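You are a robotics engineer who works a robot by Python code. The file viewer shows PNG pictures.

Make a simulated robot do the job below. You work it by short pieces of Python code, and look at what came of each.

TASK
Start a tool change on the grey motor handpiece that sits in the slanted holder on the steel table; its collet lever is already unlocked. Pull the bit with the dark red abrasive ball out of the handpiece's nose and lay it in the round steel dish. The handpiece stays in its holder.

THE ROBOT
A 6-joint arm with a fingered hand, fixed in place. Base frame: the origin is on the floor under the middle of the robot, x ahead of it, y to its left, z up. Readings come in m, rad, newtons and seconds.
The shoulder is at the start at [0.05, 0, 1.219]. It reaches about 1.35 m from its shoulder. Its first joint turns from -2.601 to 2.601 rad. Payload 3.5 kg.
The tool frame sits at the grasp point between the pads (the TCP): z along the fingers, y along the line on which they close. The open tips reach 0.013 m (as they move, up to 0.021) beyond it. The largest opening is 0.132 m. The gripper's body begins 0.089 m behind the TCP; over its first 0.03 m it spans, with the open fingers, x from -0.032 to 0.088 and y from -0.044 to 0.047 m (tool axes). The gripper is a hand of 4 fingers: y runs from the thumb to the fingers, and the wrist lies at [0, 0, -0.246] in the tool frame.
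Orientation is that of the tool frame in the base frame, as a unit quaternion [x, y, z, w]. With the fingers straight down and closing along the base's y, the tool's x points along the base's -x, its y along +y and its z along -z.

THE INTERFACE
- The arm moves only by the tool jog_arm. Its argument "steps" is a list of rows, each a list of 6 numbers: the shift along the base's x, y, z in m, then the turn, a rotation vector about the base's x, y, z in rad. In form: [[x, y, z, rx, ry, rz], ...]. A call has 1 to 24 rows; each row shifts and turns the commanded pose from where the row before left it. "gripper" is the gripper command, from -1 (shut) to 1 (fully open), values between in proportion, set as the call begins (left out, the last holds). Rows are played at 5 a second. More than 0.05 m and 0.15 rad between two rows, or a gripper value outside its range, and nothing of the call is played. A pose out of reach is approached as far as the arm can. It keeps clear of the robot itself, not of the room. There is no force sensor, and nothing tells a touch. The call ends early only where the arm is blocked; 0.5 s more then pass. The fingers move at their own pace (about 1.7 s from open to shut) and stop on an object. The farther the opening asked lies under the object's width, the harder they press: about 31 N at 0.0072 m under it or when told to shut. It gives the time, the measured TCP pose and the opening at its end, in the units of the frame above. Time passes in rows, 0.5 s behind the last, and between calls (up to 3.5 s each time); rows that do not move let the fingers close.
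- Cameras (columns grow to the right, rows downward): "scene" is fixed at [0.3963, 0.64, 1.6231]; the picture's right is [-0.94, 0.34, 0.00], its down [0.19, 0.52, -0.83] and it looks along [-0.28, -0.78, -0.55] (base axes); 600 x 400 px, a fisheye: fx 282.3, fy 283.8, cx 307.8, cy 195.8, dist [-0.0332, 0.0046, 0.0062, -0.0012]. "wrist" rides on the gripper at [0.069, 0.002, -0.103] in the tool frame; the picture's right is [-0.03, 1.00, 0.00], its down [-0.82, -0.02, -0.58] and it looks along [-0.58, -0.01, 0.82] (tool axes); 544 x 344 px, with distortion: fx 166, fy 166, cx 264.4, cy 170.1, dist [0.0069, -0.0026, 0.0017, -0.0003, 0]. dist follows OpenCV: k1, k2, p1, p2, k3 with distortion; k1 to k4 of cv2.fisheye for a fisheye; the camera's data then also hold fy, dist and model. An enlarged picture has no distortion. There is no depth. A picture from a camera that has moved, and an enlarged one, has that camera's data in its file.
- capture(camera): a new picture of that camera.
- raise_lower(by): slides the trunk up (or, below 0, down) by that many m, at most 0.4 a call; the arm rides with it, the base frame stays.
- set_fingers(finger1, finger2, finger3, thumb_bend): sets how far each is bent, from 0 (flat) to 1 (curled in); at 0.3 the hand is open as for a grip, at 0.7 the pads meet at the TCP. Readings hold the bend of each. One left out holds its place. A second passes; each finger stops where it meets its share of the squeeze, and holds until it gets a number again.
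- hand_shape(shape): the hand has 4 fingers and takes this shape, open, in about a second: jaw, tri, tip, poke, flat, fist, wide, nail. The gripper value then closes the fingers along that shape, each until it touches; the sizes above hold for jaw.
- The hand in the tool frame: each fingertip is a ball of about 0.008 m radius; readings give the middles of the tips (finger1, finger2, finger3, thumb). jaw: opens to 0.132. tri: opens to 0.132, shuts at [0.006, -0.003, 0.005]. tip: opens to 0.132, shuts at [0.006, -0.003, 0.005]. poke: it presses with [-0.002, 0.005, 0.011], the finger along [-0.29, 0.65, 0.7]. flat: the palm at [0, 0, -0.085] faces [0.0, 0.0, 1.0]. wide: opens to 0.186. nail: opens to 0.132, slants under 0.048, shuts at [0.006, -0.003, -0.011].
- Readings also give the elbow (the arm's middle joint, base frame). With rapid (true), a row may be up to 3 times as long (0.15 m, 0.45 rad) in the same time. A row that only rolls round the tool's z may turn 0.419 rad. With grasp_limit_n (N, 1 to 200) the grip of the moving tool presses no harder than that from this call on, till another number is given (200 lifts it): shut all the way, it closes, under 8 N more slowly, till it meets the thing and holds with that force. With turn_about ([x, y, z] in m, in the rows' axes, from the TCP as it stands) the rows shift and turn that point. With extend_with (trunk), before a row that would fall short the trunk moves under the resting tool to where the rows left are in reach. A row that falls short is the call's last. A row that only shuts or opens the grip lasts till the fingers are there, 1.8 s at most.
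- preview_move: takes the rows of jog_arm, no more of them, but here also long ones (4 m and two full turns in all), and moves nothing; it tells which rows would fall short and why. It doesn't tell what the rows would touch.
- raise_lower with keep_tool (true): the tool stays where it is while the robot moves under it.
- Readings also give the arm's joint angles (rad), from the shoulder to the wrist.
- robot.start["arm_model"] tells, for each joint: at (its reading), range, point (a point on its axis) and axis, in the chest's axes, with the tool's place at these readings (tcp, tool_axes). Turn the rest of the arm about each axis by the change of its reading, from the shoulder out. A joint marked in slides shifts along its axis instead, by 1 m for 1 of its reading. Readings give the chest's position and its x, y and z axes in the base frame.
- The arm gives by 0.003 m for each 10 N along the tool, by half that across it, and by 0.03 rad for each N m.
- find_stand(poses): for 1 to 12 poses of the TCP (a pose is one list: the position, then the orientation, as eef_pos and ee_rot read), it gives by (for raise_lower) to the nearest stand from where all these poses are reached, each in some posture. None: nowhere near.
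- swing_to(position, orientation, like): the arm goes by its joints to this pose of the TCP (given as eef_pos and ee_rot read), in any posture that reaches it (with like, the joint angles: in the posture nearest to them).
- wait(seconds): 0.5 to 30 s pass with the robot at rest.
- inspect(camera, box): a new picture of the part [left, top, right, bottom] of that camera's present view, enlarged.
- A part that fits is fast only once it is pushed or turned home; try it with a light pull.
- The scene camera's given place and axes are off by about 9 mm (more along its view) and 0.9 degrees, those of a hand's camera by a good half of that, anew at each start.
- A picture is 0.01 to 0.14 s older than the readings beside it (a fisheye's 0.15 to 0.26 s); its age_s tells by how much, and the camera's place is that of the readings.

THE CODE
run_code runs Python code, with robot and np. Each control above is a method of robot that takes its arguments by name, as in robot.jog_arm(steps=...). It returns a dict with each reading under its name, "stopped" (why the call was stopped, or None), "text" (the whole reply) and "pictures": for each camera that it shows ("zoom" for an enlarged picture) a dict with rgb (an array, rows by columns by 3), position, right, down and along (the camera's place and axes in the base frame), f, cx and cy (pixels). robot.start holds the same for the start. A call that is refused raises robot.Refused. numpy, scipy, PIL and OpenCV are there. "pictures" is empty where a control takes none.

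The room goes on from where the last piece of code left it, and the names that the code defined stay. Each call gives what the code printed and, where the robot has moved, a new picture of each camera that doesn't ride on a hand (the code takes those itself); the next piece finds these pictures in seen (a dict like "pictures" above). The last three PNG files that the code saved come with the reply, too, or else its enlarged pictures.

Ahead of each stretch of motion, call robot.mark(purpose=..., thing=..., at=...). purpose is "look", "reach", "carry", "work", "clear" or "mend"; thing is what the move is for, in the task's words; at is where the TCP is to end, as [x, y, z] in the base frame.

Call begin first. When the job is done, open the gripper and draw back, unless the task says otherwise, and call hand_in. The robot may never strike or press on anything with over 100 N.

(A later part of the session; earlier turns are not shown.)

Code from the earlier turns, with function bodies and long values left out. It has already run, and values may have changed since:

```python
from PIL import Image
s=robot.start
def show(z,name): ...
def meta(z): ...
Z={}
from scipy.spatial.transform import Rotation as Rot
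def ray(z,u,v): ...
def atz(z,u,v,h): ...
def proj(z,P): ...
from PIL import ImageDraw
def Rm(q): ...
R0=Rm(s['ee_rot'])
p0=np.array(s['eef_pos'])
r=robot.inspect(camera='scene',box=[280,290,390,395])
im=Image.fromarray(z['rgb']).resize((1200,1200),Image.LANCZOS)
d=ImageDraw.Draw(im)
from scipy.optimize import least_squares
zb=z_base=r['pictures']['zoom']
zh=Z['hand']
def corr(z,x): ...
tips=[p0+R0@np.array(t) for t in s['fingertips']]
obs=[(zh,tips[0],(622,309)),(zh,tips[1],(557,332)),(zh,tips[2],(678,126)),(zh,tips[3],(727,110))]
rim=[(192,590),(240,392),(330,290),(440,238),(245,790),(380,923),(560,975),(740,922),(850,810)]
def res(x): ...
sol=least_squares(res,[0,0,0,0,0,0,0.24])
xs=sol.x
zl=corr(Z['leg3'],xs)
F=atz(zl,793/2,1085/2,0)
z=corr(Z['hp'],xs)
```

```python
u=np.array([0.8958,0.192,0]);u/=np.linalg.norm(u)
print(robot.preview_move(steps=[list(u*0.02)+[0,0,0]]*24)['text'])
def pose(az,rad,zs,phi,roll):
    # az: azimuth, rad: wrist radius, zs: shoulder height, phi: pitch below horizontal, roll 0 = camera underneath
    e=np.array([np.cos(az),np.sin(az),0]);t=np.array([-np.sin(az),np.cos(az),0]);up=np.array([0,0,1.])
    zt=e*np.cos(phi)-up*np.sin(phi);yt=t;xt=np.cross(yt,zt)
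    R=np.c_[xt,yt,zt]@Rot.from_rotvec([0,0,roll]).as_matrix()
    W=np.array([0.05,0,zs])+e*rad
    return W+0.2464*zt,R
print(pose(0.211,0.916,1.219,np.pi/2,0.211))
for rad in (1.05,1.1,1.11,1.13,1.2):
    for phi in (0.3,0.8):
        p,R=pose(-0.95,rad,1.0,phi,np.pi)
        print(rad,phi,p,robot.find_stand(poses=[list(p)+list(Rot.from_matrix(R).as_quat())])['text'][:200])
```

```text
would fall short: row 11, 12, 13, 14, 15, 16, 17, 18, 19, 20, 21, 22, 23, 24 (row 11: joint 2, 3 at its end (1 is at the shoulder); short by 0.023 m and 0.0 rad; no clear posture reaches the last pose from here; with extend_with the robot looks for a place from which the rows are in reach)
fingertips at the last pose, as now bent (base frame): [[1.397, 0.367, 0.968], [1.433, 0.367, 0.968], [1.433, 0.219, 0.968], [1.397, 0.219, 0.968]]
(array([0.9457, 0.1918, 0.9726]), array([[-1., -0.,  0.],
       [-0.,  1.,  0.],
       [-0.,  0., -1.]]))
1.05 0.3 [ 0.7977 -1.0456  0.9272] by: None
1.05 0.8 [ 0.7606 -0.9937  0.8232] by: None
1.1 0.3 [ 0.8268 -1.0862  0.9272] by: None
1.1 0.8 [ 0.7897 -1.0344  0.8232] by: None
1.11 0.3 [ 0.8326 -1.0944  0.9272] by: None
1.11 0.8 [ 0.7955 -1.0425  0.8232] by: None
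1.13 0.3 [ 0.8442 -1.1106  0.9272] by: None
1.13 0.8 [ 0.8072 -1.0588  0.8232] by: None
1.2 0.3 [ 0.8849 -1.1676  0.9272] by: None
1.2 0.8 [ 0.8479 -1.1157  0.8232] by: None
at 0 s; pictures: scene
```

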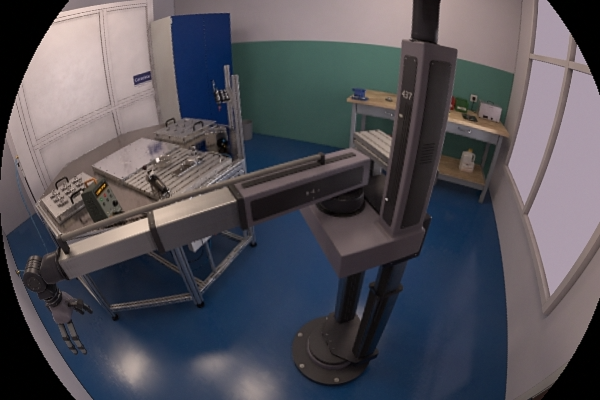

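```python
def rows_from(poses,p,R):
    out=[]
    for q,Q in poses:
        out.append([float(a) for a in list(q-p)+list(Rot.from_matrix(Q@R.T).as_rotvec())]);p,R=q,Q
    return out
def ease(n,k=0.25):
    t=(np.arange(n)+0.5)/n;v=np.minimum(1,np.minimum(t,1-t)/k);return np.cumsum(v)/v.sum()
def path(a,b,n,k=0.25):
    a=np.array(a,float);b=np.array(b,float);return [pose(*(a+(b-a)*t)) for t in ease(n,k)]
def chk(rows):
    r=np.array(rows);return np.linalg.norm(r[:,:3],axis=1).max(),np.linalg.norm(r[:,3:],axis=1).max()
def st(r):
    print(r['stopped']);print(r['text'])
    global last;last=r
c0=[np.arctan2(0.192,0.8958),0.9161,0.9725+0.2464,np.pi/2,np.arctan2(0.192,0.8958)]
c1=[np.radians(-36),0.90,c0[2],np.radians(48),0]
P=path(c0,c1,24,0.2);rows=rows_from(P,p0,R0);print(chk(rows),P[-1][0])
pv=robot.preview_move(steps=rows)['text'];print(pv)
zt=corr(Z['t'],xs);B=atz(zt,215,512,0.79);print('unit corner',B,[proj(zt,B+[0,0,h]) for h in(0.15,0.2,0.25)])
if 'would fall short' not in pv:
    robot.mark(purpose='reach',thing='bit with the dark red abrasive ball',at=[float(a) for a in P[-1][0]])
    st(robot.jog_arm(steps=rows))
    W1=robot.capture(camera='wrist')['pictures']['wrist'];print(meta(W1))
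    Image.fromarray(W1['rgb']).resize((1088,688),Image.LANCZOS).save('a.png')
```

```text
(np.float64(0.04647785476225976), np.float64(0.0519795278536774)) [ 0.9115 -0.6259  1.0358]
would fall short: row 16 (row 16: the arm can't take that pose from this posture; short by 0.035 m and 0.035 rad; another posture of the arm reaches the last pose; with extend_with the robot looks for a place from which the rows are in reach)
fingertips at the last pose, as now bent (base frame): [[0.946, -0.56, 1.02], [0.967, -0.575, 1.044], [0.88, -0.695, 1.044], [0.859, -0.679, 1.02]]
unit corner [ 1.0292 -0.7019  0.79  ] [array([182.6171, 452.8311]), array([170.8085, 431.2981]), array([158.4466, 408.756 ])]
at 0 s; pictures: scene
```

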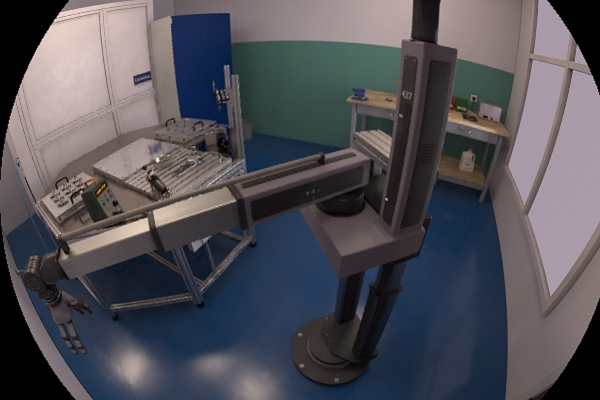

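```python
for dz in (0,0.0005,-0.0005):
  for n,k in((24,0.2),(24,0.15),(23,0.15)):
    c=list(c1);c[2]+=dz
    rows=rows_from(path(c0,c,n,k),p0,R0)
    print(dz,n,k,robot.preview_move(steps=rows)['text'].split('\n')[0][:170])
P=path(c0,c1,24,0.2);print(P[14][0],P[15][0],P[16][0])
```

```text
0 24 0.2 would fall short: row 16 (row 16: the arm can't take that pose from this posture; short by 0.035 m and 0.035 rad; another posture of the arm reaches the last pose; with e
0 24 0.15 would fall short: row 16 (row 16: the arm can't take that pose from this posture; short by 0.033 m and 0.035 rad; another posture of the arm reaches the last pose; with e
0 23 0.15 would fall short: row 16 (row 16: the arm can't take that pose from this posture; short by 0.034 m and 0.035 rad; another posture of the arm reaches the last pose; with e
0.0005 24 0.2 would fall short: row 14 (row 14: the arm can't take that pose from this posture; short by 0.012 m and 0.017 rad; another posture of the arm reaches the last pose; with e
0.0005 24 0.15 would fall short: row 16 (row 16: the arm can't take that pose from this posture; short by 0.033 m and 0.035 rad; another posture of the arm reaches the last pose; with e
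0.0005 23 0.15 would fall short: row 14 (row 14: the arm can't take that pose from this posture; short by 0.012 m and 0.017 rad; another posture of the arm reaches the last pose; with e
-0.0005 24 0.2 would fall short: row 16 (row 16: the arm can't take that pose from this posture; short by 0.023 m and 0.017 rad; another posture of the arm reaches the last pose; with e
-0.0005 24 0.15 would fall short: row 16 (row 16: the arm can't take that pose from this posture; short by 0.022 m and 0.017 rad; another posture of the arm reaches the last pose; with e
-0.0005 23 0.15 would fall short: row 16 (row 16: the arm can't take that pose from this posture; short by 0.023 m and 0.017 rad; another posture of the arm reaches the last pose; with e
[ 1.0113 -0.3397  1.0005] [ 1.0024 -0.3842  1.005 ] [ 0.9913 -0.4284  1.0098]
at 0 s; pictures: scene
```

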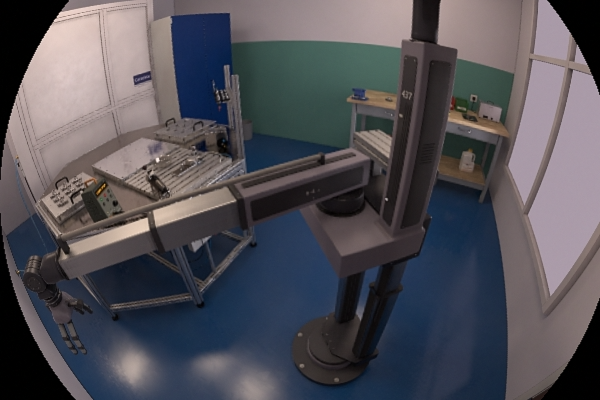

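```python
def pvw(rows): return robot.preview_move(steps=rows)['text'].split('\n')[0][:150]
for dz in (0.001,0.002,0.0025,0.003,-0.001,-0.002,-0.0025,-0.003): print(dz,pvw([[0,0,dz,0,0,0]]))
c=list(c0);c[0]=c1[0];print('yaw',pvw(rows_from(path(c0,c,24,0.2),p0,R0)))
c=list(c0);c[3]=c1[3];print('pitch',pvw(rows_from(path(c0,c,24,0.2),p0,R0)))
c=list(c0);c[3]=0.2;print('pitch',pvw(rows_from(path(c0,c,24,0.2),p0,R0)))
for dz in (-0.003,-0.002,-0.001,0.001,0.002):
    c=list(c1);c[2]+=dz
    print(dz,pvw(rows_from(path(c0,c,24,0.2),p0,R0)))
```

```text
0.001 every row is in reach
0.002 every row is in reach
0.0025 every row is in reach
0.003 would fall short: row 1 (row 1: the arm can't take that pose from this posture; short by 0.003 m and 0.0 rad; no clear posture reaches the last pose f
-0.001 every row is in reach
-0.002 every row is in reach
-0.0025 every row is in reach
-0.003 every row is in reach
yaw would fall short: row 16, 20 (row 16: the arm can't take that pose from this posture; short by 0.03 m and 0.035 rad; another posture of the arm reache
pitch every row is in reach
pitch every row is in reach
-0.003 every row is in reach
-0.002 every row is in reach
-0.001 would fall short: row 16 (row 16: the arm can't take that pose from this posture; short by 0.023 m and 0.017 rad; another posture of the arm reaches t
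0.001 would fall short: row 14 (row 14: the arm can't take that pose from this posture; short by 0.023 m and 0.017 rad; another posture of the arm reaches t
0.002 would fall short: row 14 (row 14: the arm can't take that pose from this posture; short by 0.035 m and 0.035 rad; no clear posture reaches the last po
at 0 s; pictures: scene
```

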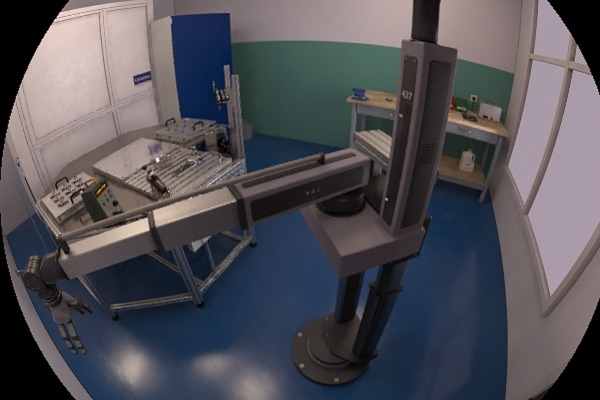

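```python
c1[2]=c0[2]-0.002
P=path(c0,c1,24,0.2);rows=rows_from(P,p0,R0);print(pvw(rows))
robot.mark(purpose='reach',thing='bit with the dark red abrasive ball',at=[float(a) for a in P[-1][0]])
st(robot.jog_arm(steps=rows));print(P[-1][0],Rot.from_matrix(P[-1][1]).as_quat())
W1=robot.capture(camera='wrist')['pictures']['wrist'];print(meta(W1))
Image.fromarray(W1['rgb']).resize((1088,688),Image.LANCZOS).save('a.png')
```

```text
every row is in reach
None
time_s: 1.5
eef_pos: [0.9804, 0.1017, 0.9729]
ee_rot: [0.04, 0.998, 0.007, 0.044]
grip_width: 0.1319
shape: jaw
bend: [0.3, 0.3, 0.3, 0.3]
fingertips: [[0.0175, 0.0744, 0.0044], [-0.0183, 0.0748, 0.0051], [-0.0179, -0.0737, 0.0049], [0.0174, -0.0733, 0.0054]]
joint angles: [-0.108, 0.0, 0.192, 0.241, 0.002, -1.482, -1.382]
elbow: [0.8586, 0.0902, 1.221]
out of reach, approached as far as the arm can: row 5 (row 5: the arm can't take that pose from this posture; short by 0.01 m and 0.017 rad)
joints allow a turn about the tool's z of: [4.363, -1.571]
trunk travel left (down, up): [-0.884, 0.086]
chest position: [0.0005, 0.0013, 1.2196]
chest axes: [[1.0, 0.0, -0.0001], [0.0, 1.0, -0.0003], [0.0001, 0.0003, 1.0]]
[ 0.9115 -0.6259  1.0338] [ 0.2885  0.8879 -0.1107  0.3408]
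{'position': array([0.9003, 0.1092, 1.0708]), 'right': array([0.1035, 0.9945, 0.0198]), 'down': array([ 0.7569, -0.0916,  0.6471]), 'along': array([ 0.6454, -0.052 , -0.7621]), 'f': 166.0, 'cx': 264.4, 'cy': 170.1, 'fy': 166.0, 'dist': array([ 0.0069, -0.0026,  0.0017, -0.0003,  0.    ]), 'model': 'radial', 'age_s': 0.071}
at 2 s; pictures: scene, a.png
```

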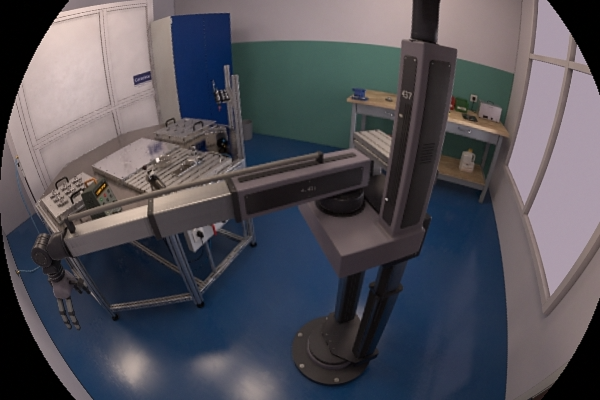

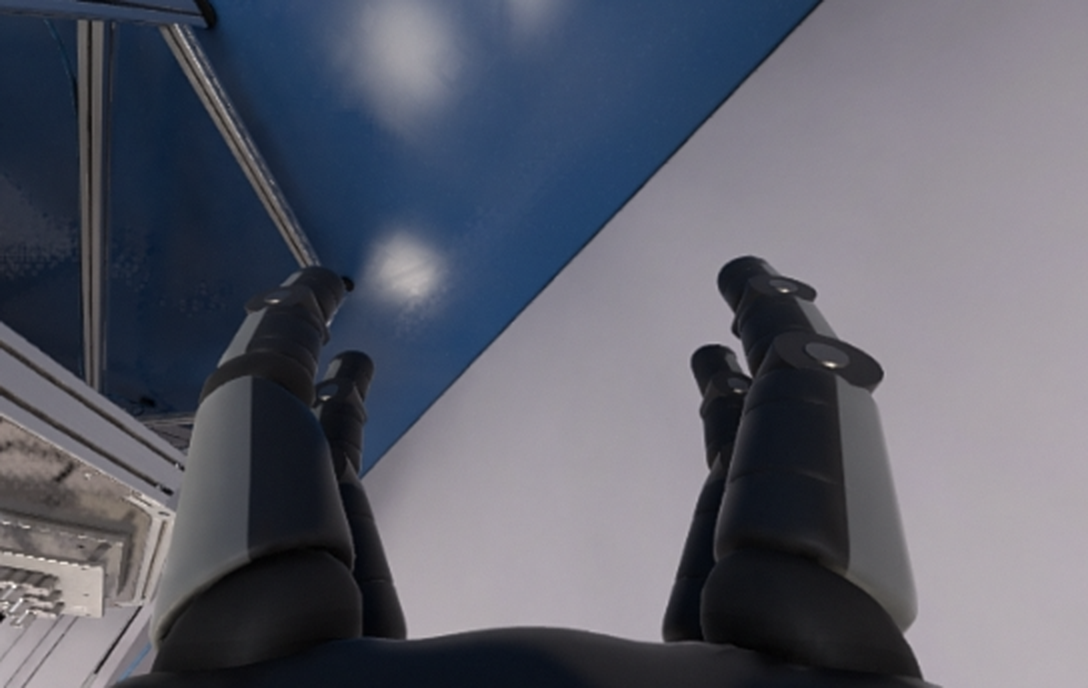

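```python
def cur():
    p=np.array(last['eef_pos']);R=Rm(last['ee_rot']);return p,R
def params(p,R):
    W=p-0.2464*R[:,2];az=np.arctan2(W[1],W[0]-0.05);rad=np.hypot(W[1],W[0]-0.05)
    e=np.array([np.cos(az),np.sin(az),0]);phi=np.arctan2(-R[2,2],R[:,2]@e)
    _,Q=pose(az,rad,W[2],phi,0);rv=Rot.from_matrix(Q.T@R).as_rotvec()
    return [az,rad,W[2],phi,rv[2]],rv[:2]
p,R=cur();ca,e=params(p,R);print(ca,e)
for dz in (0.001,0.002,0.0025,0.003,0.0035,-0.001,-0.002,-0.0025,-0.003,-0.0035): print(dz,pvw([[0,0,dz,0,0,0]])[:60])
for dz in (0,-0.001,0.001):
  for step in (0.045,0.03,0.02,0.01):
    c=list(ca);c[0]-=step*24;c[2]+=dz
    print(dz,step,pvw(rows_from(path(ca,c,24,0.001),p,R))[:120])
```

```text
[np.float64(0.10866352731141544), np.float64(0.9140040918689454), np.float64(1.2183213897912042), np.float64(1.4816454368869132), np.float64(0.18881688275127126)] [-0.0008  0.0001]
0.001 every row is in reach
0.002 every row is in reach
0.0025 would fall short: row 1 (row 1: the arm can't take that pose
0.003 would fall short: row 1 (row 1: the arm can't take that pose
0.0035 would fall short: row 1 (row 1: the arm can't take that pose
-0.001 every row is in reach
-0.002 every row is in reach
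-0.0025 every row is in reach
-0.003 every row is in reach
-0.0035 every row is in reach
0 0.045 would fall short: row 13, 16, 20 (row 13: the arm can't take that pose from this posture; short by 0.042 m and 0.052 rad
0 0.03 would fall short: row 13 (row 13: the arm can't take that pose from this posture; short by 0.028 m and 0.035 rad; no cle
0 0.02 would fall short: row 13 (row 13: the arm can't take that pose from this posture; short by 0.019 m and 0.017 rad; no cle
0 0.01 would fall short: row 13 (row 13: the arm can't take that pose from this posture; short by 0.01 m and 0.017 rad; no clea
-0.001 0.045 would fall short: row 13, 16, 20 (row 13: the arm can't take that pose from this posture; short by 0.042 m and 0.052 rad
-0.001 0.03 would fall short: row 13 (row 13: the arm can't take that pose from this posture; short by 0.028 m and 0.035 rad; no cle
-0.001 0.02 would fall short: row 13 (row 13: the arm can't take that pose from this posture; short by 0.019 m and 0.017 rad; no cle
-0.001 0.01 would fall short: row 13 (row 13: the arm can't take that pose from this posture; short by 0.01 m and 0.017 rad; no clea
0.001 0.045 would fall short: row 13, 16, 20 (row 13: the arm can't take that pose from this posture; short by 0.042 m and 0.052 rad
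0.001 0.03 would fall short: row 13 (row 13: the arm can't take that pose from this posture; short by 0.028 m and 0.035 rad; no cle
0.001 0.02 would fall short: row 13 (row 13: the arm can't take that pose from this posture; short by 0.019 m and 0.017 rad; no cle
0.001 0.01 would fall short: row 13 (row 13: the arm can't take that pose from this posture; short by 0.01 m and 0.017 rad; no clea
at 2 s; pictures: scene
```

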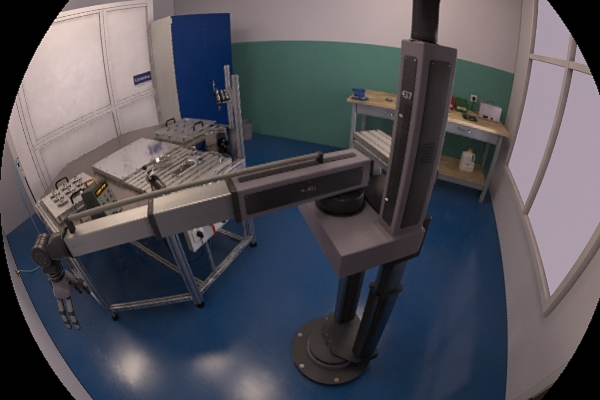

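```python
print('zero',pvw([[0]*6]*24))
for dz in (0,-0.0015,-0.003):
  for nm,i,d in(('yaw+',0,0.3),('yaw-',0,-0.3),('rad+',1,0.15),('rad-',1,-0.15),('pitch',3,-0.7),('roll',4,2.5)):
    c=list(ca);c[i]+=d;cb=list(ca);cb[2]+=dz;c[2]+=dz
    print(dz,nm,pvw(rows_from(path(cb,c,24,0.001),p,R))[:120])
c=list(c1);c[2]=ca[2]
for dz in (0.001,0,-0.001,-0.002,-0.003):
    c[2]=ca[2]+dz
    for n in (21,22,24): print(dz,n,pvw(rows_from(path(ca,c,n,0.2),p,R))[:100])
```

```text
zero every row is in reach
0 yaw+ would fall short: row 13 (row 13: the arm can't take that pose from this posture; short by 0.012 m and 0.017 rad; no cle
0 yaw- would fall short: row 13 (row 13: the arm can't take that pose from this posture; short by 0.012 m and 0.017 rad; no cle
0 rad+ would fall short: row 13 (row 13: the arm can't take that pose from this posture; short by 0.007 m and 0.0 rad; no clear
0 rad- would fall short: row 13 (row 13: the arm can't take that pose from this posture; short by 0.007 m and 0.0 rad; no clear
0 pitch would fall short: row 13 (row 13: the arm can't take that pose from this posture; short by 0.009 m and 0.035 rad; no cle
0 roll would fall short: row 13 (row 13: the arm can't take that pose from this posture; short by 0.003 m and 0.105 rad; no cle
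-0.0015 yaw+ would fall short: row 16 (row 16: the arm can't take that pose from this posture; short by 0.012 m and 0.017 rad; anothe
-0.0015 yaw- would fall short: row 16 (row 16: the arm can't take that pose from this posture; short by 0.012 m and 0.017 rad; anothe
-0.0015 rad+ every row is in reach
-0.0015 rad- every row is in reach
-0.0015 pitch every row is in reach
-0.0015 roll every row is in reach
-0.003 yaw+ every row is in reach
-0.003 yaw- every row is in reach
-0.003 rad+ every row is in reach
-0.003 rad- every row is in reach
-0.003 pitch every row is in reach
-0.003 roll every row is in reach
0.001 21 would fall short: row 12, 14 (row 12: the arm can't take that pose from this posture; short by 0.024
0.001 22 would fall short: row 12, 14 (row 12: the arm can't take that pose from this posture; short by 0.022
0.001 24 would fall short: row 12, 16 (row 12: the arm can't take that pose from this posture; short by 0.021
0 21 would fall short: row 13, 16 (row 13: the arm can't take that pose from this posture; short by 0.034
0 22 would fall short: row 13, 16 (row 13: the arm can't take that pose from this posture; short by 0.022
0 24 would fall short: row 13, 16 (row 13: the arm can't take that pose from this posture; short by 0.039
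-0.001 21 would fall short: row 14 (row 14: the arm can't take that pose from this posture; short by 0.048 m a
-0.001 22 would fall short: row 13, 16 (row 13: the arm can't take that pose from this posture; short by 0.011
-0.001 24 would fall short: row 13 (row 13: the arm can't take that pose from this posture; short by 0.01 m an
-0.002 21 would fall short: row 14 (row 14: the arm can't take that pose from this posture; short by 0.036 m a
-0.002 22 would fall short: row 14 (row 14: the arm can't take that pose from this posture; short by 0.023 m a
-0.002 24 would fall short: row 14 (row 14: the arm can't take that pose from this posture; short by 0.031 m a
-0.003 21 would fall short: row 14 (row 14: the arm can't take that pose from this posture; short by 0.012 m a
-0.003 22 would fall short: row 14 (row 14: the arm can't take that pose from this posture; short by 0.012 m a
-0.003 24 would fall short: row 14 (row 14: the arm can't take that pose from this posture; short by 0.011 m a
at 2 s; pictures: scene
```

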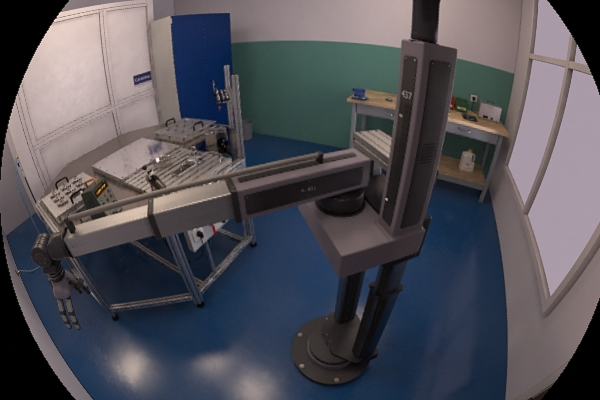

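```python
for dz in np.arange(-0.0065,0.0026,0.0005):
    c=list(ca);c[1]+=0.05;cb=list(ca);cb[2]+=dz;c[2]+=dz
    print(round(dz,4),pvw(rows_from(path(cb,c,24,0.001),p,R))[:60],'|',pvw([[0,0,dz,0,0,0]])[:30])
```

```text
-0.0065 would fall short: row 1, 16 (row 1: the arm can't take that  | would fall short: row 1 (row 1
-0.006 would fall short: row 1, 16 (row 1: the arm can't take that  | would fall short: row 1 (row 1
-0.0055 would fall short: row 1, 16 (row 1: the arm can't take that  | would fall short: row 1 (row 1
-0.005 would fall short: row 1, 16 (row 1: the arm can't take that  | would fall short: row 1 (row 1
-0.0045 would fall short: row 1, 16 (row 1: the arm can't take that  | would fall short: row 1 (row 1
-0.004 would fall short: row 1, 16 (row 1: the arm can't take that  | would fall short: row 1 (row 1
-0.0035 every row is in reach | every row is in reach
-0.003 every row is in reach | every row is in reach
-0.0025 every row is in reach | every row is in reach
-0.002 every row is in reach | every row is in reach
-0.0015 every row is in reach | every row is in reach
-0.001 would fall short: row 16 (row 16: the arm can't take that po | every row is in reach
-0.0005 would fall short: row 14 (row 14: the arm can't take that po | every row is in reach
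-0.0 would fall short: row 13 (row 13: the arm can't take that po | every row is in reach
0.0005 would fall short: row 8 (row 8: the arm can't take that pose | every row is in reach
0.001 would fall short: row 2 (row 2: the arm can't take that pose | every row is in reach
0.0015 would fall short: row 2 (row 2: the arm can't take that pose | every row is in reach
0.002 would fall short: row 1, 16 (row 1: the arm can't take that  | every row is in reach
0.0025 would fall short: row 1, 16 (row 1: the arm can't take that  | would fall short: row 1 (row 1
at 2 s; pictures: scene
```

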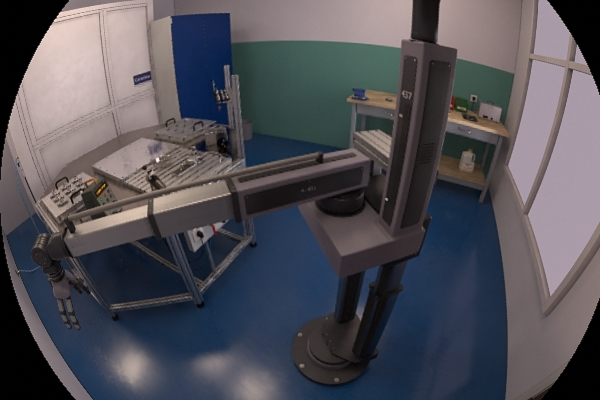

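```python
c1[2]=ca[2]-0.0003
pp,RR=pose(*c1);print(pp)
robot.mark(purpose='reach',thing='bit with the dark red abrasive ball',at=[float(a) for a in pp])
try:
    st(robot.swing_to(position=[float(a) for a in pp],orientation=[float(a) for a in Rot.from_matrix(RR).as_quat()],like=[-float(c1[0]),0,0.185,0.234,0,-float(c1[3]),-1.571]))
    W1=robot.capture(camera='wrist')['pictures']['wrist'];print(meta(W1))
    Image.fromarray(W1['rgb']).resize((1088,688),Image.LANCZOS).save('a.png')
except robot.Refused as e: print('refused',e)
```

```text
[ 0.9115 -0.6259  1.0349]
None
time_s: 4.9
eef_pos: [0.9113, -0.6273, 1.0364]
ee_rot: [0.29, 0.888, -0.11, 0.341]
grip_width: 0.1319
shape: jaw
bend: [0.3, 0.3, 0.3, 0.3]
fingertips: [[0.0175, 0.0744, 0.0044], [-0.0183, 0.0748, 0.0051], [-0.0179, -0.0737, 0.0049], [0.0174, -0.0733, 0.0054]]
joint angles: [0.628, 0.0, 0.19, 0.23, 0.002, -0.838, -1.567]
elbow: [0.6967, -0.47, 1.2197]
trunk travel left (down, up): [-0.884, 0.086]
chest position: [0.0004, 0.001, 1.2197]
chest axes: [[1.0, -0.0001, 0.0], [0.0001, 1.0, 0.0], [0.0, 0.0, 1.0]]
{'position': array([ 0.8149, -0.5538,  1.0665]), 'right': array([0.6039, 0.7968, 0.02  ]), 'down': array([ 0.1639, -0.1487,  0.9752]), 'along': array([ 0.78  , -0.5856, -0.2204]), 'f': 166.0, 'cx': 264.4, 'cy': 170.1, 'fy': 166.0, 'dist': array([ 0.0069, -0.0026,  0.0017, -0.0003,  0.    ]), 'model': 'radial', 'age_s': 0.067}
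at 5 s; pictures: scene, a.png
```

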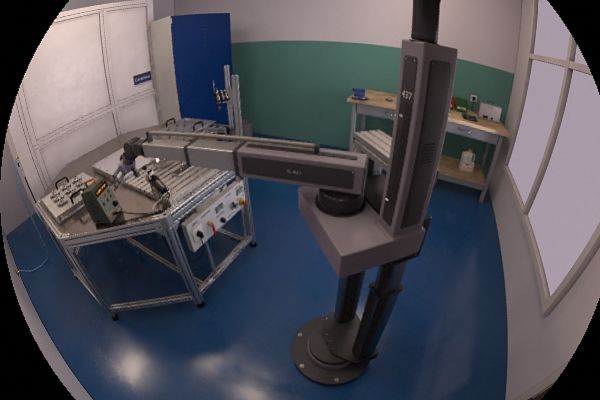

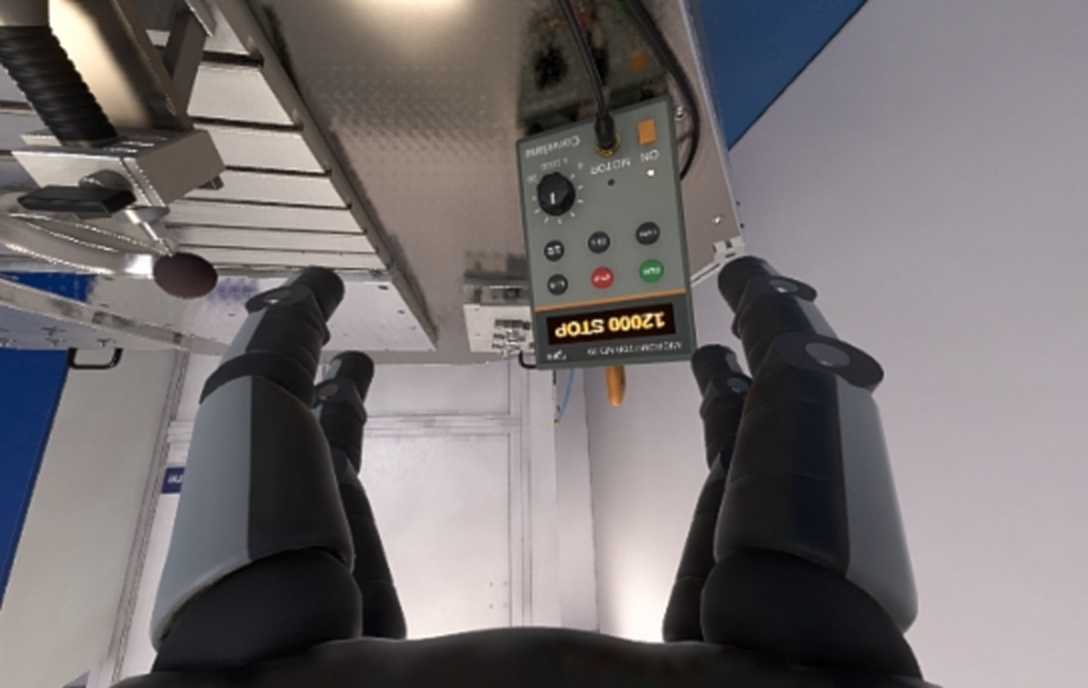

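```python
L1=dict(last)
def zoom(cam,box,name=None,scale=2):
    z=robot.inspect(camera=cam,box=box)['pictures']['zoom']
    print(box,z['rgb'].shape,{k:z[k] for k in('f','cx','cy')},z['position'],z['along'])
    if name:
        h,w=z['rgb'].shape[:2];Image.fromarray(z['rgb']).resize((w*scale,h*scale),Image.LANCZOS).save(name)
    return z
Z['w1a']=zoom('wrist',[40,85,120,160],'a.png')
Z['w1b']=zoom('wrist',[0,0,170,170],'b.png')
Z['s1']=zoom('scene',[105,135,175,205],'c.png')
```

```text
[40, 85, 120, 160] (346, 544, 3) {'f': 762.6, 'cx': 1116.4, 'cy': 392.7} [ 0.8149 -0.5538  1.0665] [ 0.78   -0.5856 -0.2204]
[0, 0, 170, 170] (346, 544, 3) {'f': 331.2, 'cx': 571.4, 'cy': 345.8} [ 0.8149 -0.5538  1.0665] [ 0.78   -0.5856 -0.2204]
[105, 135, 175, 205] (600, 600, 3) {'f': 1492.2, 'cx': 1365.4, 'cy': 473.2} [0.3963 0.64   1.6231] [-0.2841 -0.7838 -0.5523]
at 5 s; pictures: a.png, b.png, c.png
```

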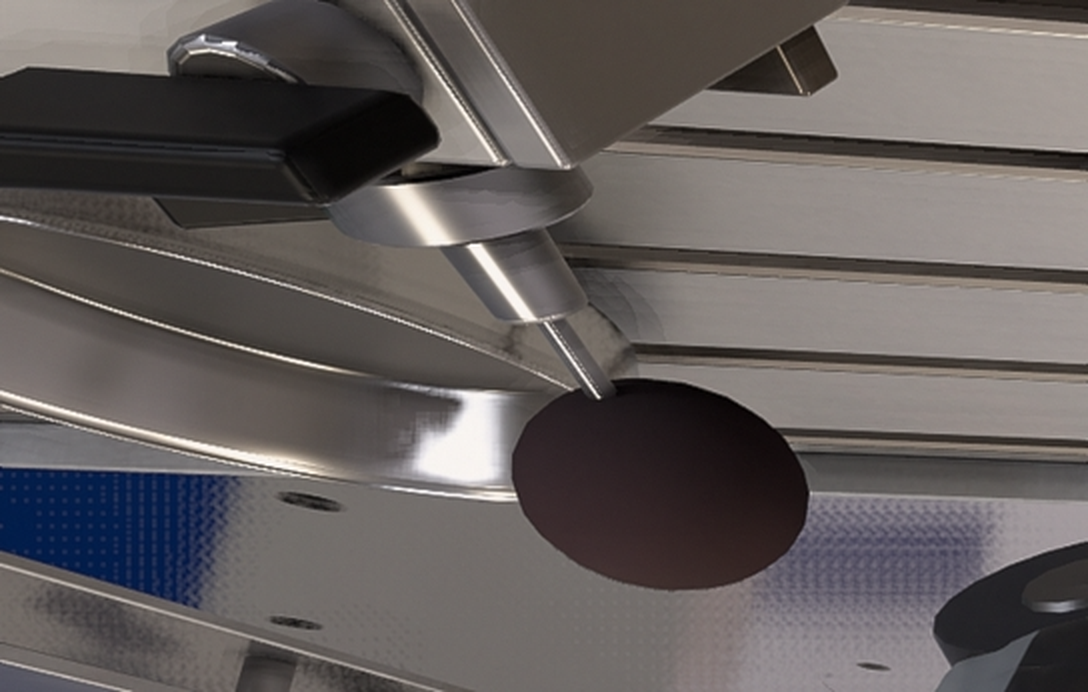

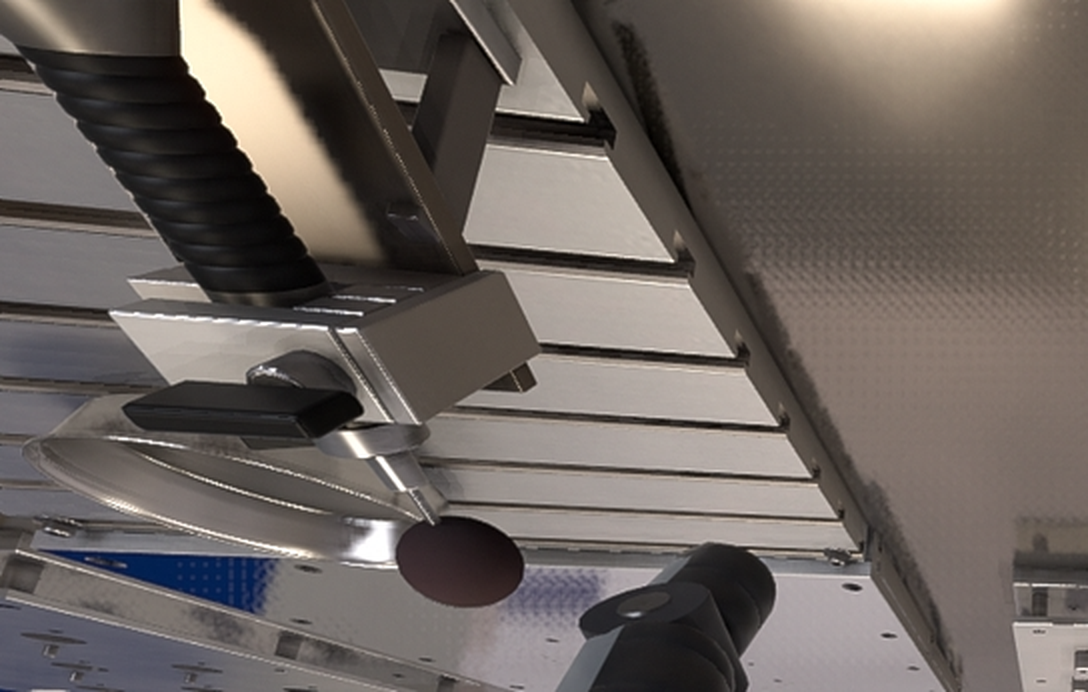

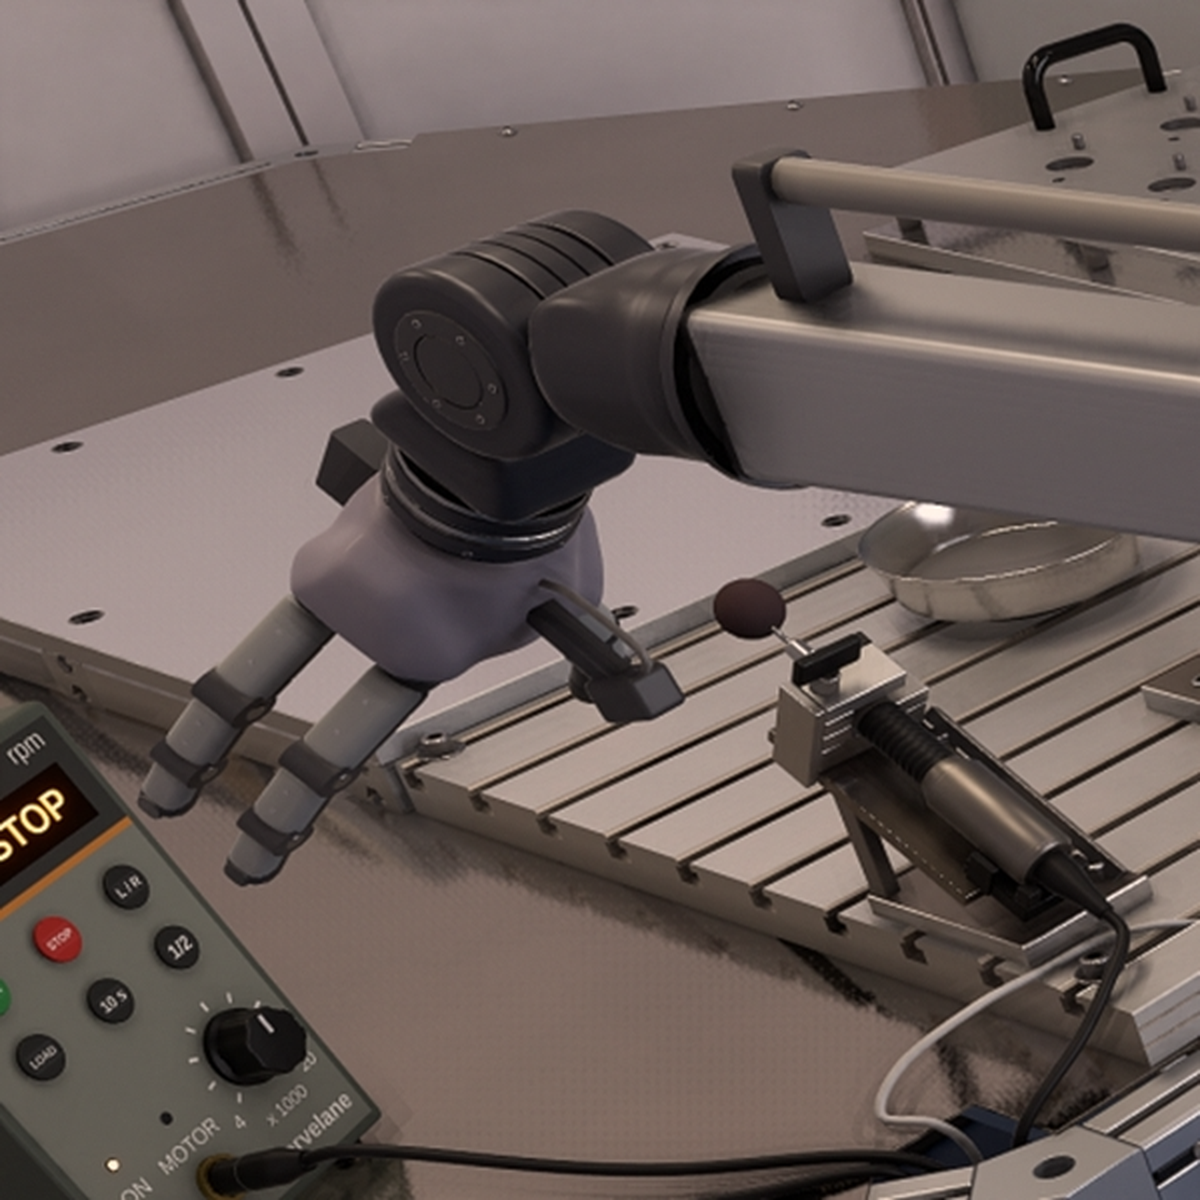

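```python
def tri(rays):
    A=np.zeros((3,3));b=np.zeros(3)
    for o,d in rays:
        M=np.eye(3)-np.outer(d,d);A+=M;b+=M@o
    P=np.linalg.solve(A,b);return P,[float(np.linalg.norm(np.cross(P-o,d))) for o,d in rays]
zs1=corr(Z['s1'],xs);zhp=corr(Z['hp'],xs)
p1,R1=cur()
for t in L1['fingertips']: print(proj(zs1,p1+R1@np.array(t))*2, proj(W1,p1+R1@np.array(t))*2)
print('ball',tri([ray(zs1,749/2,608/2),ray(Z['w1a'],660/2,484/2)]))
print('bolt',tri([ray(zs1,434/2,740/2),ray(Z['w1b'],836/2,553/2)]))
print('blockcorner',tri([ray(zs1,808/2,785/2),ray(Z['w1b'],502/2,272/2)]))
print('base corner',tri([ray(zs1,868/2,897/2),ray(Z['w1b'],518/2,58/2)]))
Z['w1c']=zoom('wrist',[0,95,90,150],'a.png')
Z['s1b']=zoom('scene',[138,160,168,190],'b.png')
Z['w1d']=zoom('wrist',[100,110,430,220],'c.png')
```

```text
[256.4455 831.3852] [735.5774 280.8751]
[171.15   766.9304] [707.0383 359.0237]
[521.3623 592.6394] [352.7329 365.7667]
[593.1158 653.5884] [322.1072 289.5381]
ball (array([ 0.8337, -0.7857,  0.9894]), [0.004571024775149917, 0.004571024775149927])
bolt (array([ 1.1033, -1.1215,  0.7916]), [0.007528891091032497, 0.007528891091032208])
blockcorner (array([ 0.8364, -0.7988,  0.893 ]), [0.00678089187076851, 0.0067808918707687295])
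base corner (array([ 0.8289, -0.7911,  0.8297]), [0.004405016305998782, 0.0044050163059986824])
[0, 95, 90, 150] (346, 544, 3) {'f': 990.7, 'cx': 1579.6, 'cy': 460.1} [ 0.8149 -0.5538  1.0665] [ 0.78   -0.5856 -0.2204]
[138, 160, 168, 190] (600, 600, 3) {'f': 2238.3, 'cx': 1695.1, 'cy': 489.8} [0.3963 0.64   1.6231] [-0.2841 -0.7838 -0.5523]
[100, 110, 430, 220] (346, 544, 3) {'f': 274.4, 'cx': 270.6, 'cy': 181.3} [ 0.8149 -0.5538  1.0665] [ 0.78   -0.5856 -0.2204]
at 5 s; pictures: a.png, b.png, c.png
```

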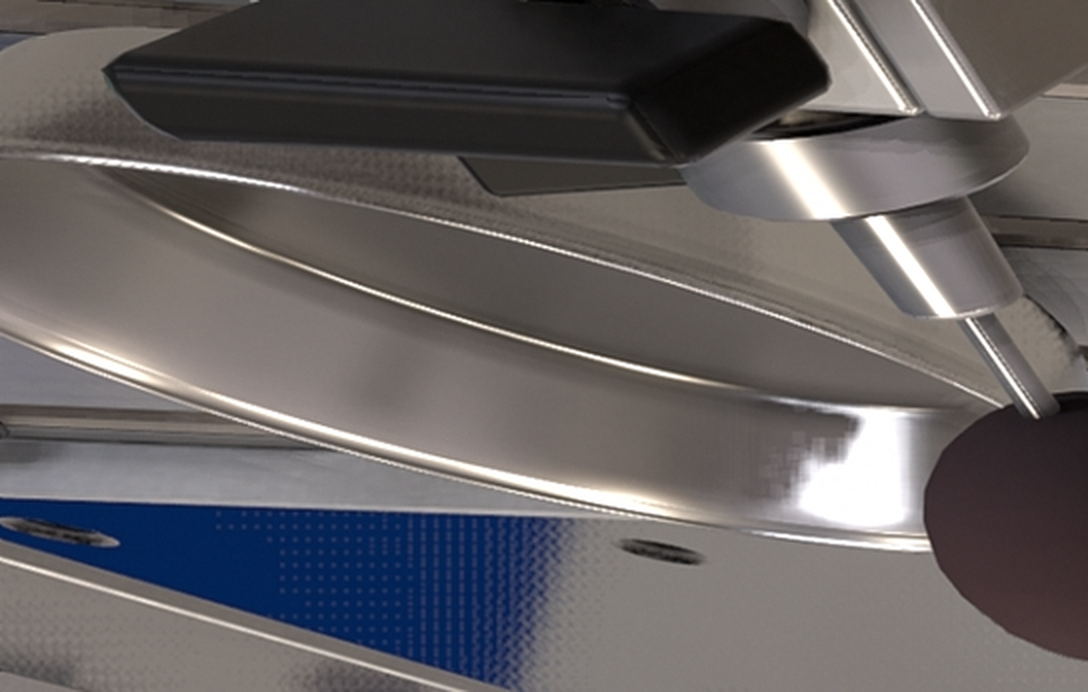

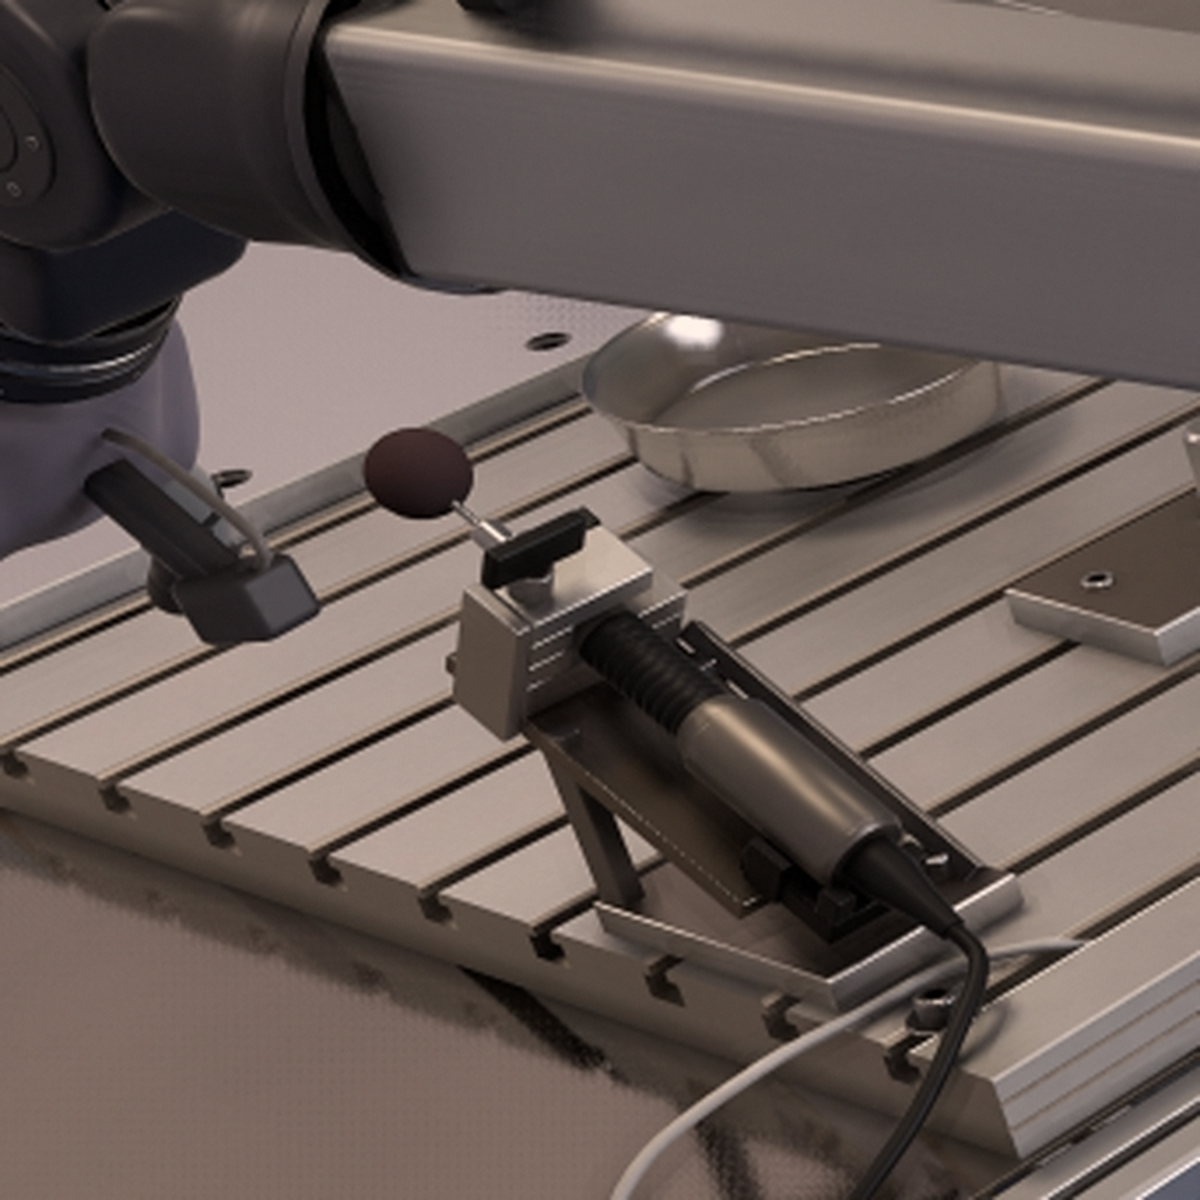

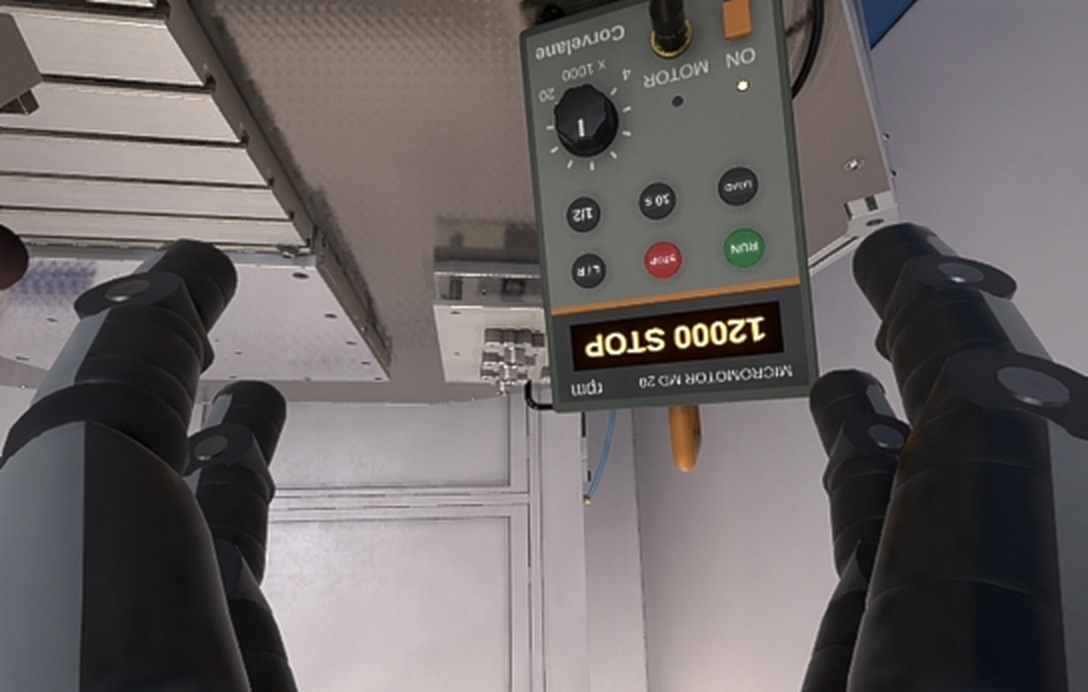

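```python
def wcorr(z,x,Rt):
    # x in tool frame
    return corr(z,np.r_[Rt@x[:3],Rt@x[3:6]])
# (scene view,(u,v) at 2x), (wrist view,(u,v) at 2x)
pairs=[('s1',(57,939),'w1d',(662,259)),('s1',(126,886),'w1d',(589,271)),('s1',(178,946),'w1d',(583,214)),('s1',(110,1000),'w1d',(657,200)),('s1',(41,1057),'w1d',(738,186)),
('s1',(166,1118),'w1d',(677,101)),('s1',(113,1165),'w1d',(742,85)),('s1',(434,740),'w1b',(838,555)),('s1b',(507,740),'w1b',(502,272)),('s1b',(518,629),'w1b',(358,329)),('s1b',(465,588),'w1b',(420,424)),('s1b',(597,902),'w1b',(514,85)),('s1b',(650,572),'w1b',(110,311))]
for a,ua,b,ub in pairs: print(tri([ray(corr(Z[a],xs),ua[0]/2,ua[1]/2),ray(Z[b],ub[0]/2,ub[1]/2)]))
def outline(z,seed,thr=None,rmax=120,n=48):
    g=z['rgb'].astype(float);from scipy.ndimage import map_coordinates,gaussian_filter
    f=gaussian_filter(g[...,1],0.6);pts=[]
    for a in np.linspace(0,2*np.pi,n,endpoint=False):
        rr=np.arange(3,rmax,0.25);v=map_coordinates(f,[seed[1]+rr*np.sin(a),seed[0]+rr*np.cos(a)],order=1,mode='nearest')
        i=np.argmax(v>thr)
        if v[i]>thr:
            j0=max(i-8,1);gr=np.diff(v[j0:i+8]);j=j0+np.argmax(gr);pts.append((seed[0]+(rr[j]+.125)*np.cos(a),seed[1]+(rr[j]+.125)*np.sin(a)))
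    return np.array(pts)
def cone(z,pts):
    D=np.array([ray(z,u,v)[1] for u,v in pts]);keep=np.ones(len(D),bool)
    for it in range(6):
        w=np.linalg.lstsq(D[keep],np.ones(keep.sum()),rcond=None)[0];d=w/np.linalg.norm(w);ang=np.arccos(np.clip(D@d,-1,1));al=np.median(ang[keep])
        e=ang-al;keep=np.abs(e)<max(2*np.std(e[keep]),0.3/z['f'])
    return proj(z,z['position']+d),al,keep.sum(),np.std(e[keep])*z['f']
bw1=cone(Z['w1a'],outline(Z['w1a'],(330,242),75));print(bw1)
bs=cone(Z['s1b'],outline(Z['s1b'],(209,236),75,45));print(bs)
```

```text
(array([ 1.0781, -0.6665,  0.9409]), [0.006007501348954635, 0.006007501348954154])
(array([ 1.0658, -0.7054,  0.941 ]), [0.006592995358754159, 0.006592995358753985])
(array([ 1.0615, -0.7064,  0.9078]), [0.0057388962891432044, 0.005738896289143213])
(array([ 1.0731, -0.6655,  0.9089]), [0.005206916417233278, 0.005206916417233509])
(array([ 1.0838, -0.6248,  0.9105]), [0.0052934003977099155, 0.0052934003977097846])
(array([ 1.0697, -0.649 ,  0.8573]), [0.0043879484768640535, 0.004387948476863743])
(array([ 1.0781, -0.6164,  0.8588]), [0.004245047025073346, 0.0042450470250737565])
(array([ 1.0931, -1.0969,  0.8038]), [0.00805355449605782, 0.008053554496057626])
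(array([ 0.8367, -0.8003,  0.8916]), [0.007100393961301858, 0.007100393961302147])
(array([ 0.8123, -0.7583,  0.9495]), [0.006378024532079925, 0.006378024532079847])
(array([ 0.8227, -0.7579,  0.966 ]), [0.006798215951972897, 0.006798215951972883])
(array([ 0.8313, -0.8056,  0.8243]), [0.006100646407757033, 0.006100646407757157])
(array([ 0.7806, -0.7835,  0.9513]), [0.007384114639136989, 0.007384114639136985])
(array([333.1382, 242.4591]), np.float64(0.046861275204749676), np.int64(39), np.float64(0.12411985878607489))
(array([209.0174, 236.4769]), np.float64(0.00848630155873494), np.int64(39), np.float64(0.18692016577117265))
at 5 s; pictures: none, as the robot has not moved
```

```python
FT=np.array([[0.018,0.074,0.005],[-0.018,0.074,0.005],[-0.018,-0.074,0.005],[0.018,-0.074,0.005]])
def overlay(z,pts,name,scale=2,circ=None):
    h,w=z['rgb'].shape[:2];im=Image.fromarray(z['rgb']).resize((w*scale,h*scale),Image.LANCZOS);d=ImageDraw.Draw(im)
    for P in pts:
        q=(proj(z,P)+0.5)*scale;d.ellipse([q[0]-2,q[1]-2,q[0]+2,q[1]+2],fill='lime')
    for P,rad in (circ or []):
        v=P-z['position'];L=np.linalg.norm(v);v/=L;a=np.cross(v,[0,0,1.]);a/=np.linalg.norm(a);b=np.cross(v,a)
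        for t in np.linspace(0,6.283,40):
            q=(proj(z,P+rad*(a*np.cos(t)+b*np.sin(t)))+0.5)*scale;d.ellipse([q[0]-1,q[1]-1,q[0]+1,q[1]+1],fill='yellow')
    im.save(name)
Z['w1e']=zoom('wrist',[135,122,205,200]);Z['w1f']=zoom('wrist',[330,118,400,196])
T1=[p1+R1@t for t in FT]
overlay(Z['w1e'],T1,'a.png',circ=[(t,0.008) for t in T1]);overlay(Z['w1f'],T1,'b.png',circ=[(t,0.008) for t in T1])
Z['s1c']=zoom('scene',[108,160,138,190]);overlay(Z['s1c'],T1+[W1['position']],'c.png',circ=[(t,0.008) for t in T1])
```

```text
[135, 122, 205, 200] (346, 544, 3) {'f': 735.4, 'cx': 688.9, 'cy': 213.4} [ 0.8149 -0.5538  1.0665] [ 0.78   -0.5856 -0.2204]
[330, 118, 400, 196] (346, 544, 3) {'f': 735.4, 'cx': -173.1, 'cy': 231.3} [ 0.8149 -0.5538  1.0665] [ 0.78   -0.5856 -0.2204]
[108, 160, 138, 190] (600, 600, 3) {'f': 2238.3, 'cx': 2065.6, 'cy': 501.9} [0.3963 0.64   1.6231] [-0.2841 -0.7838 -0.5523]
at 5 s; pictures: a.png, b.png, c.png
```

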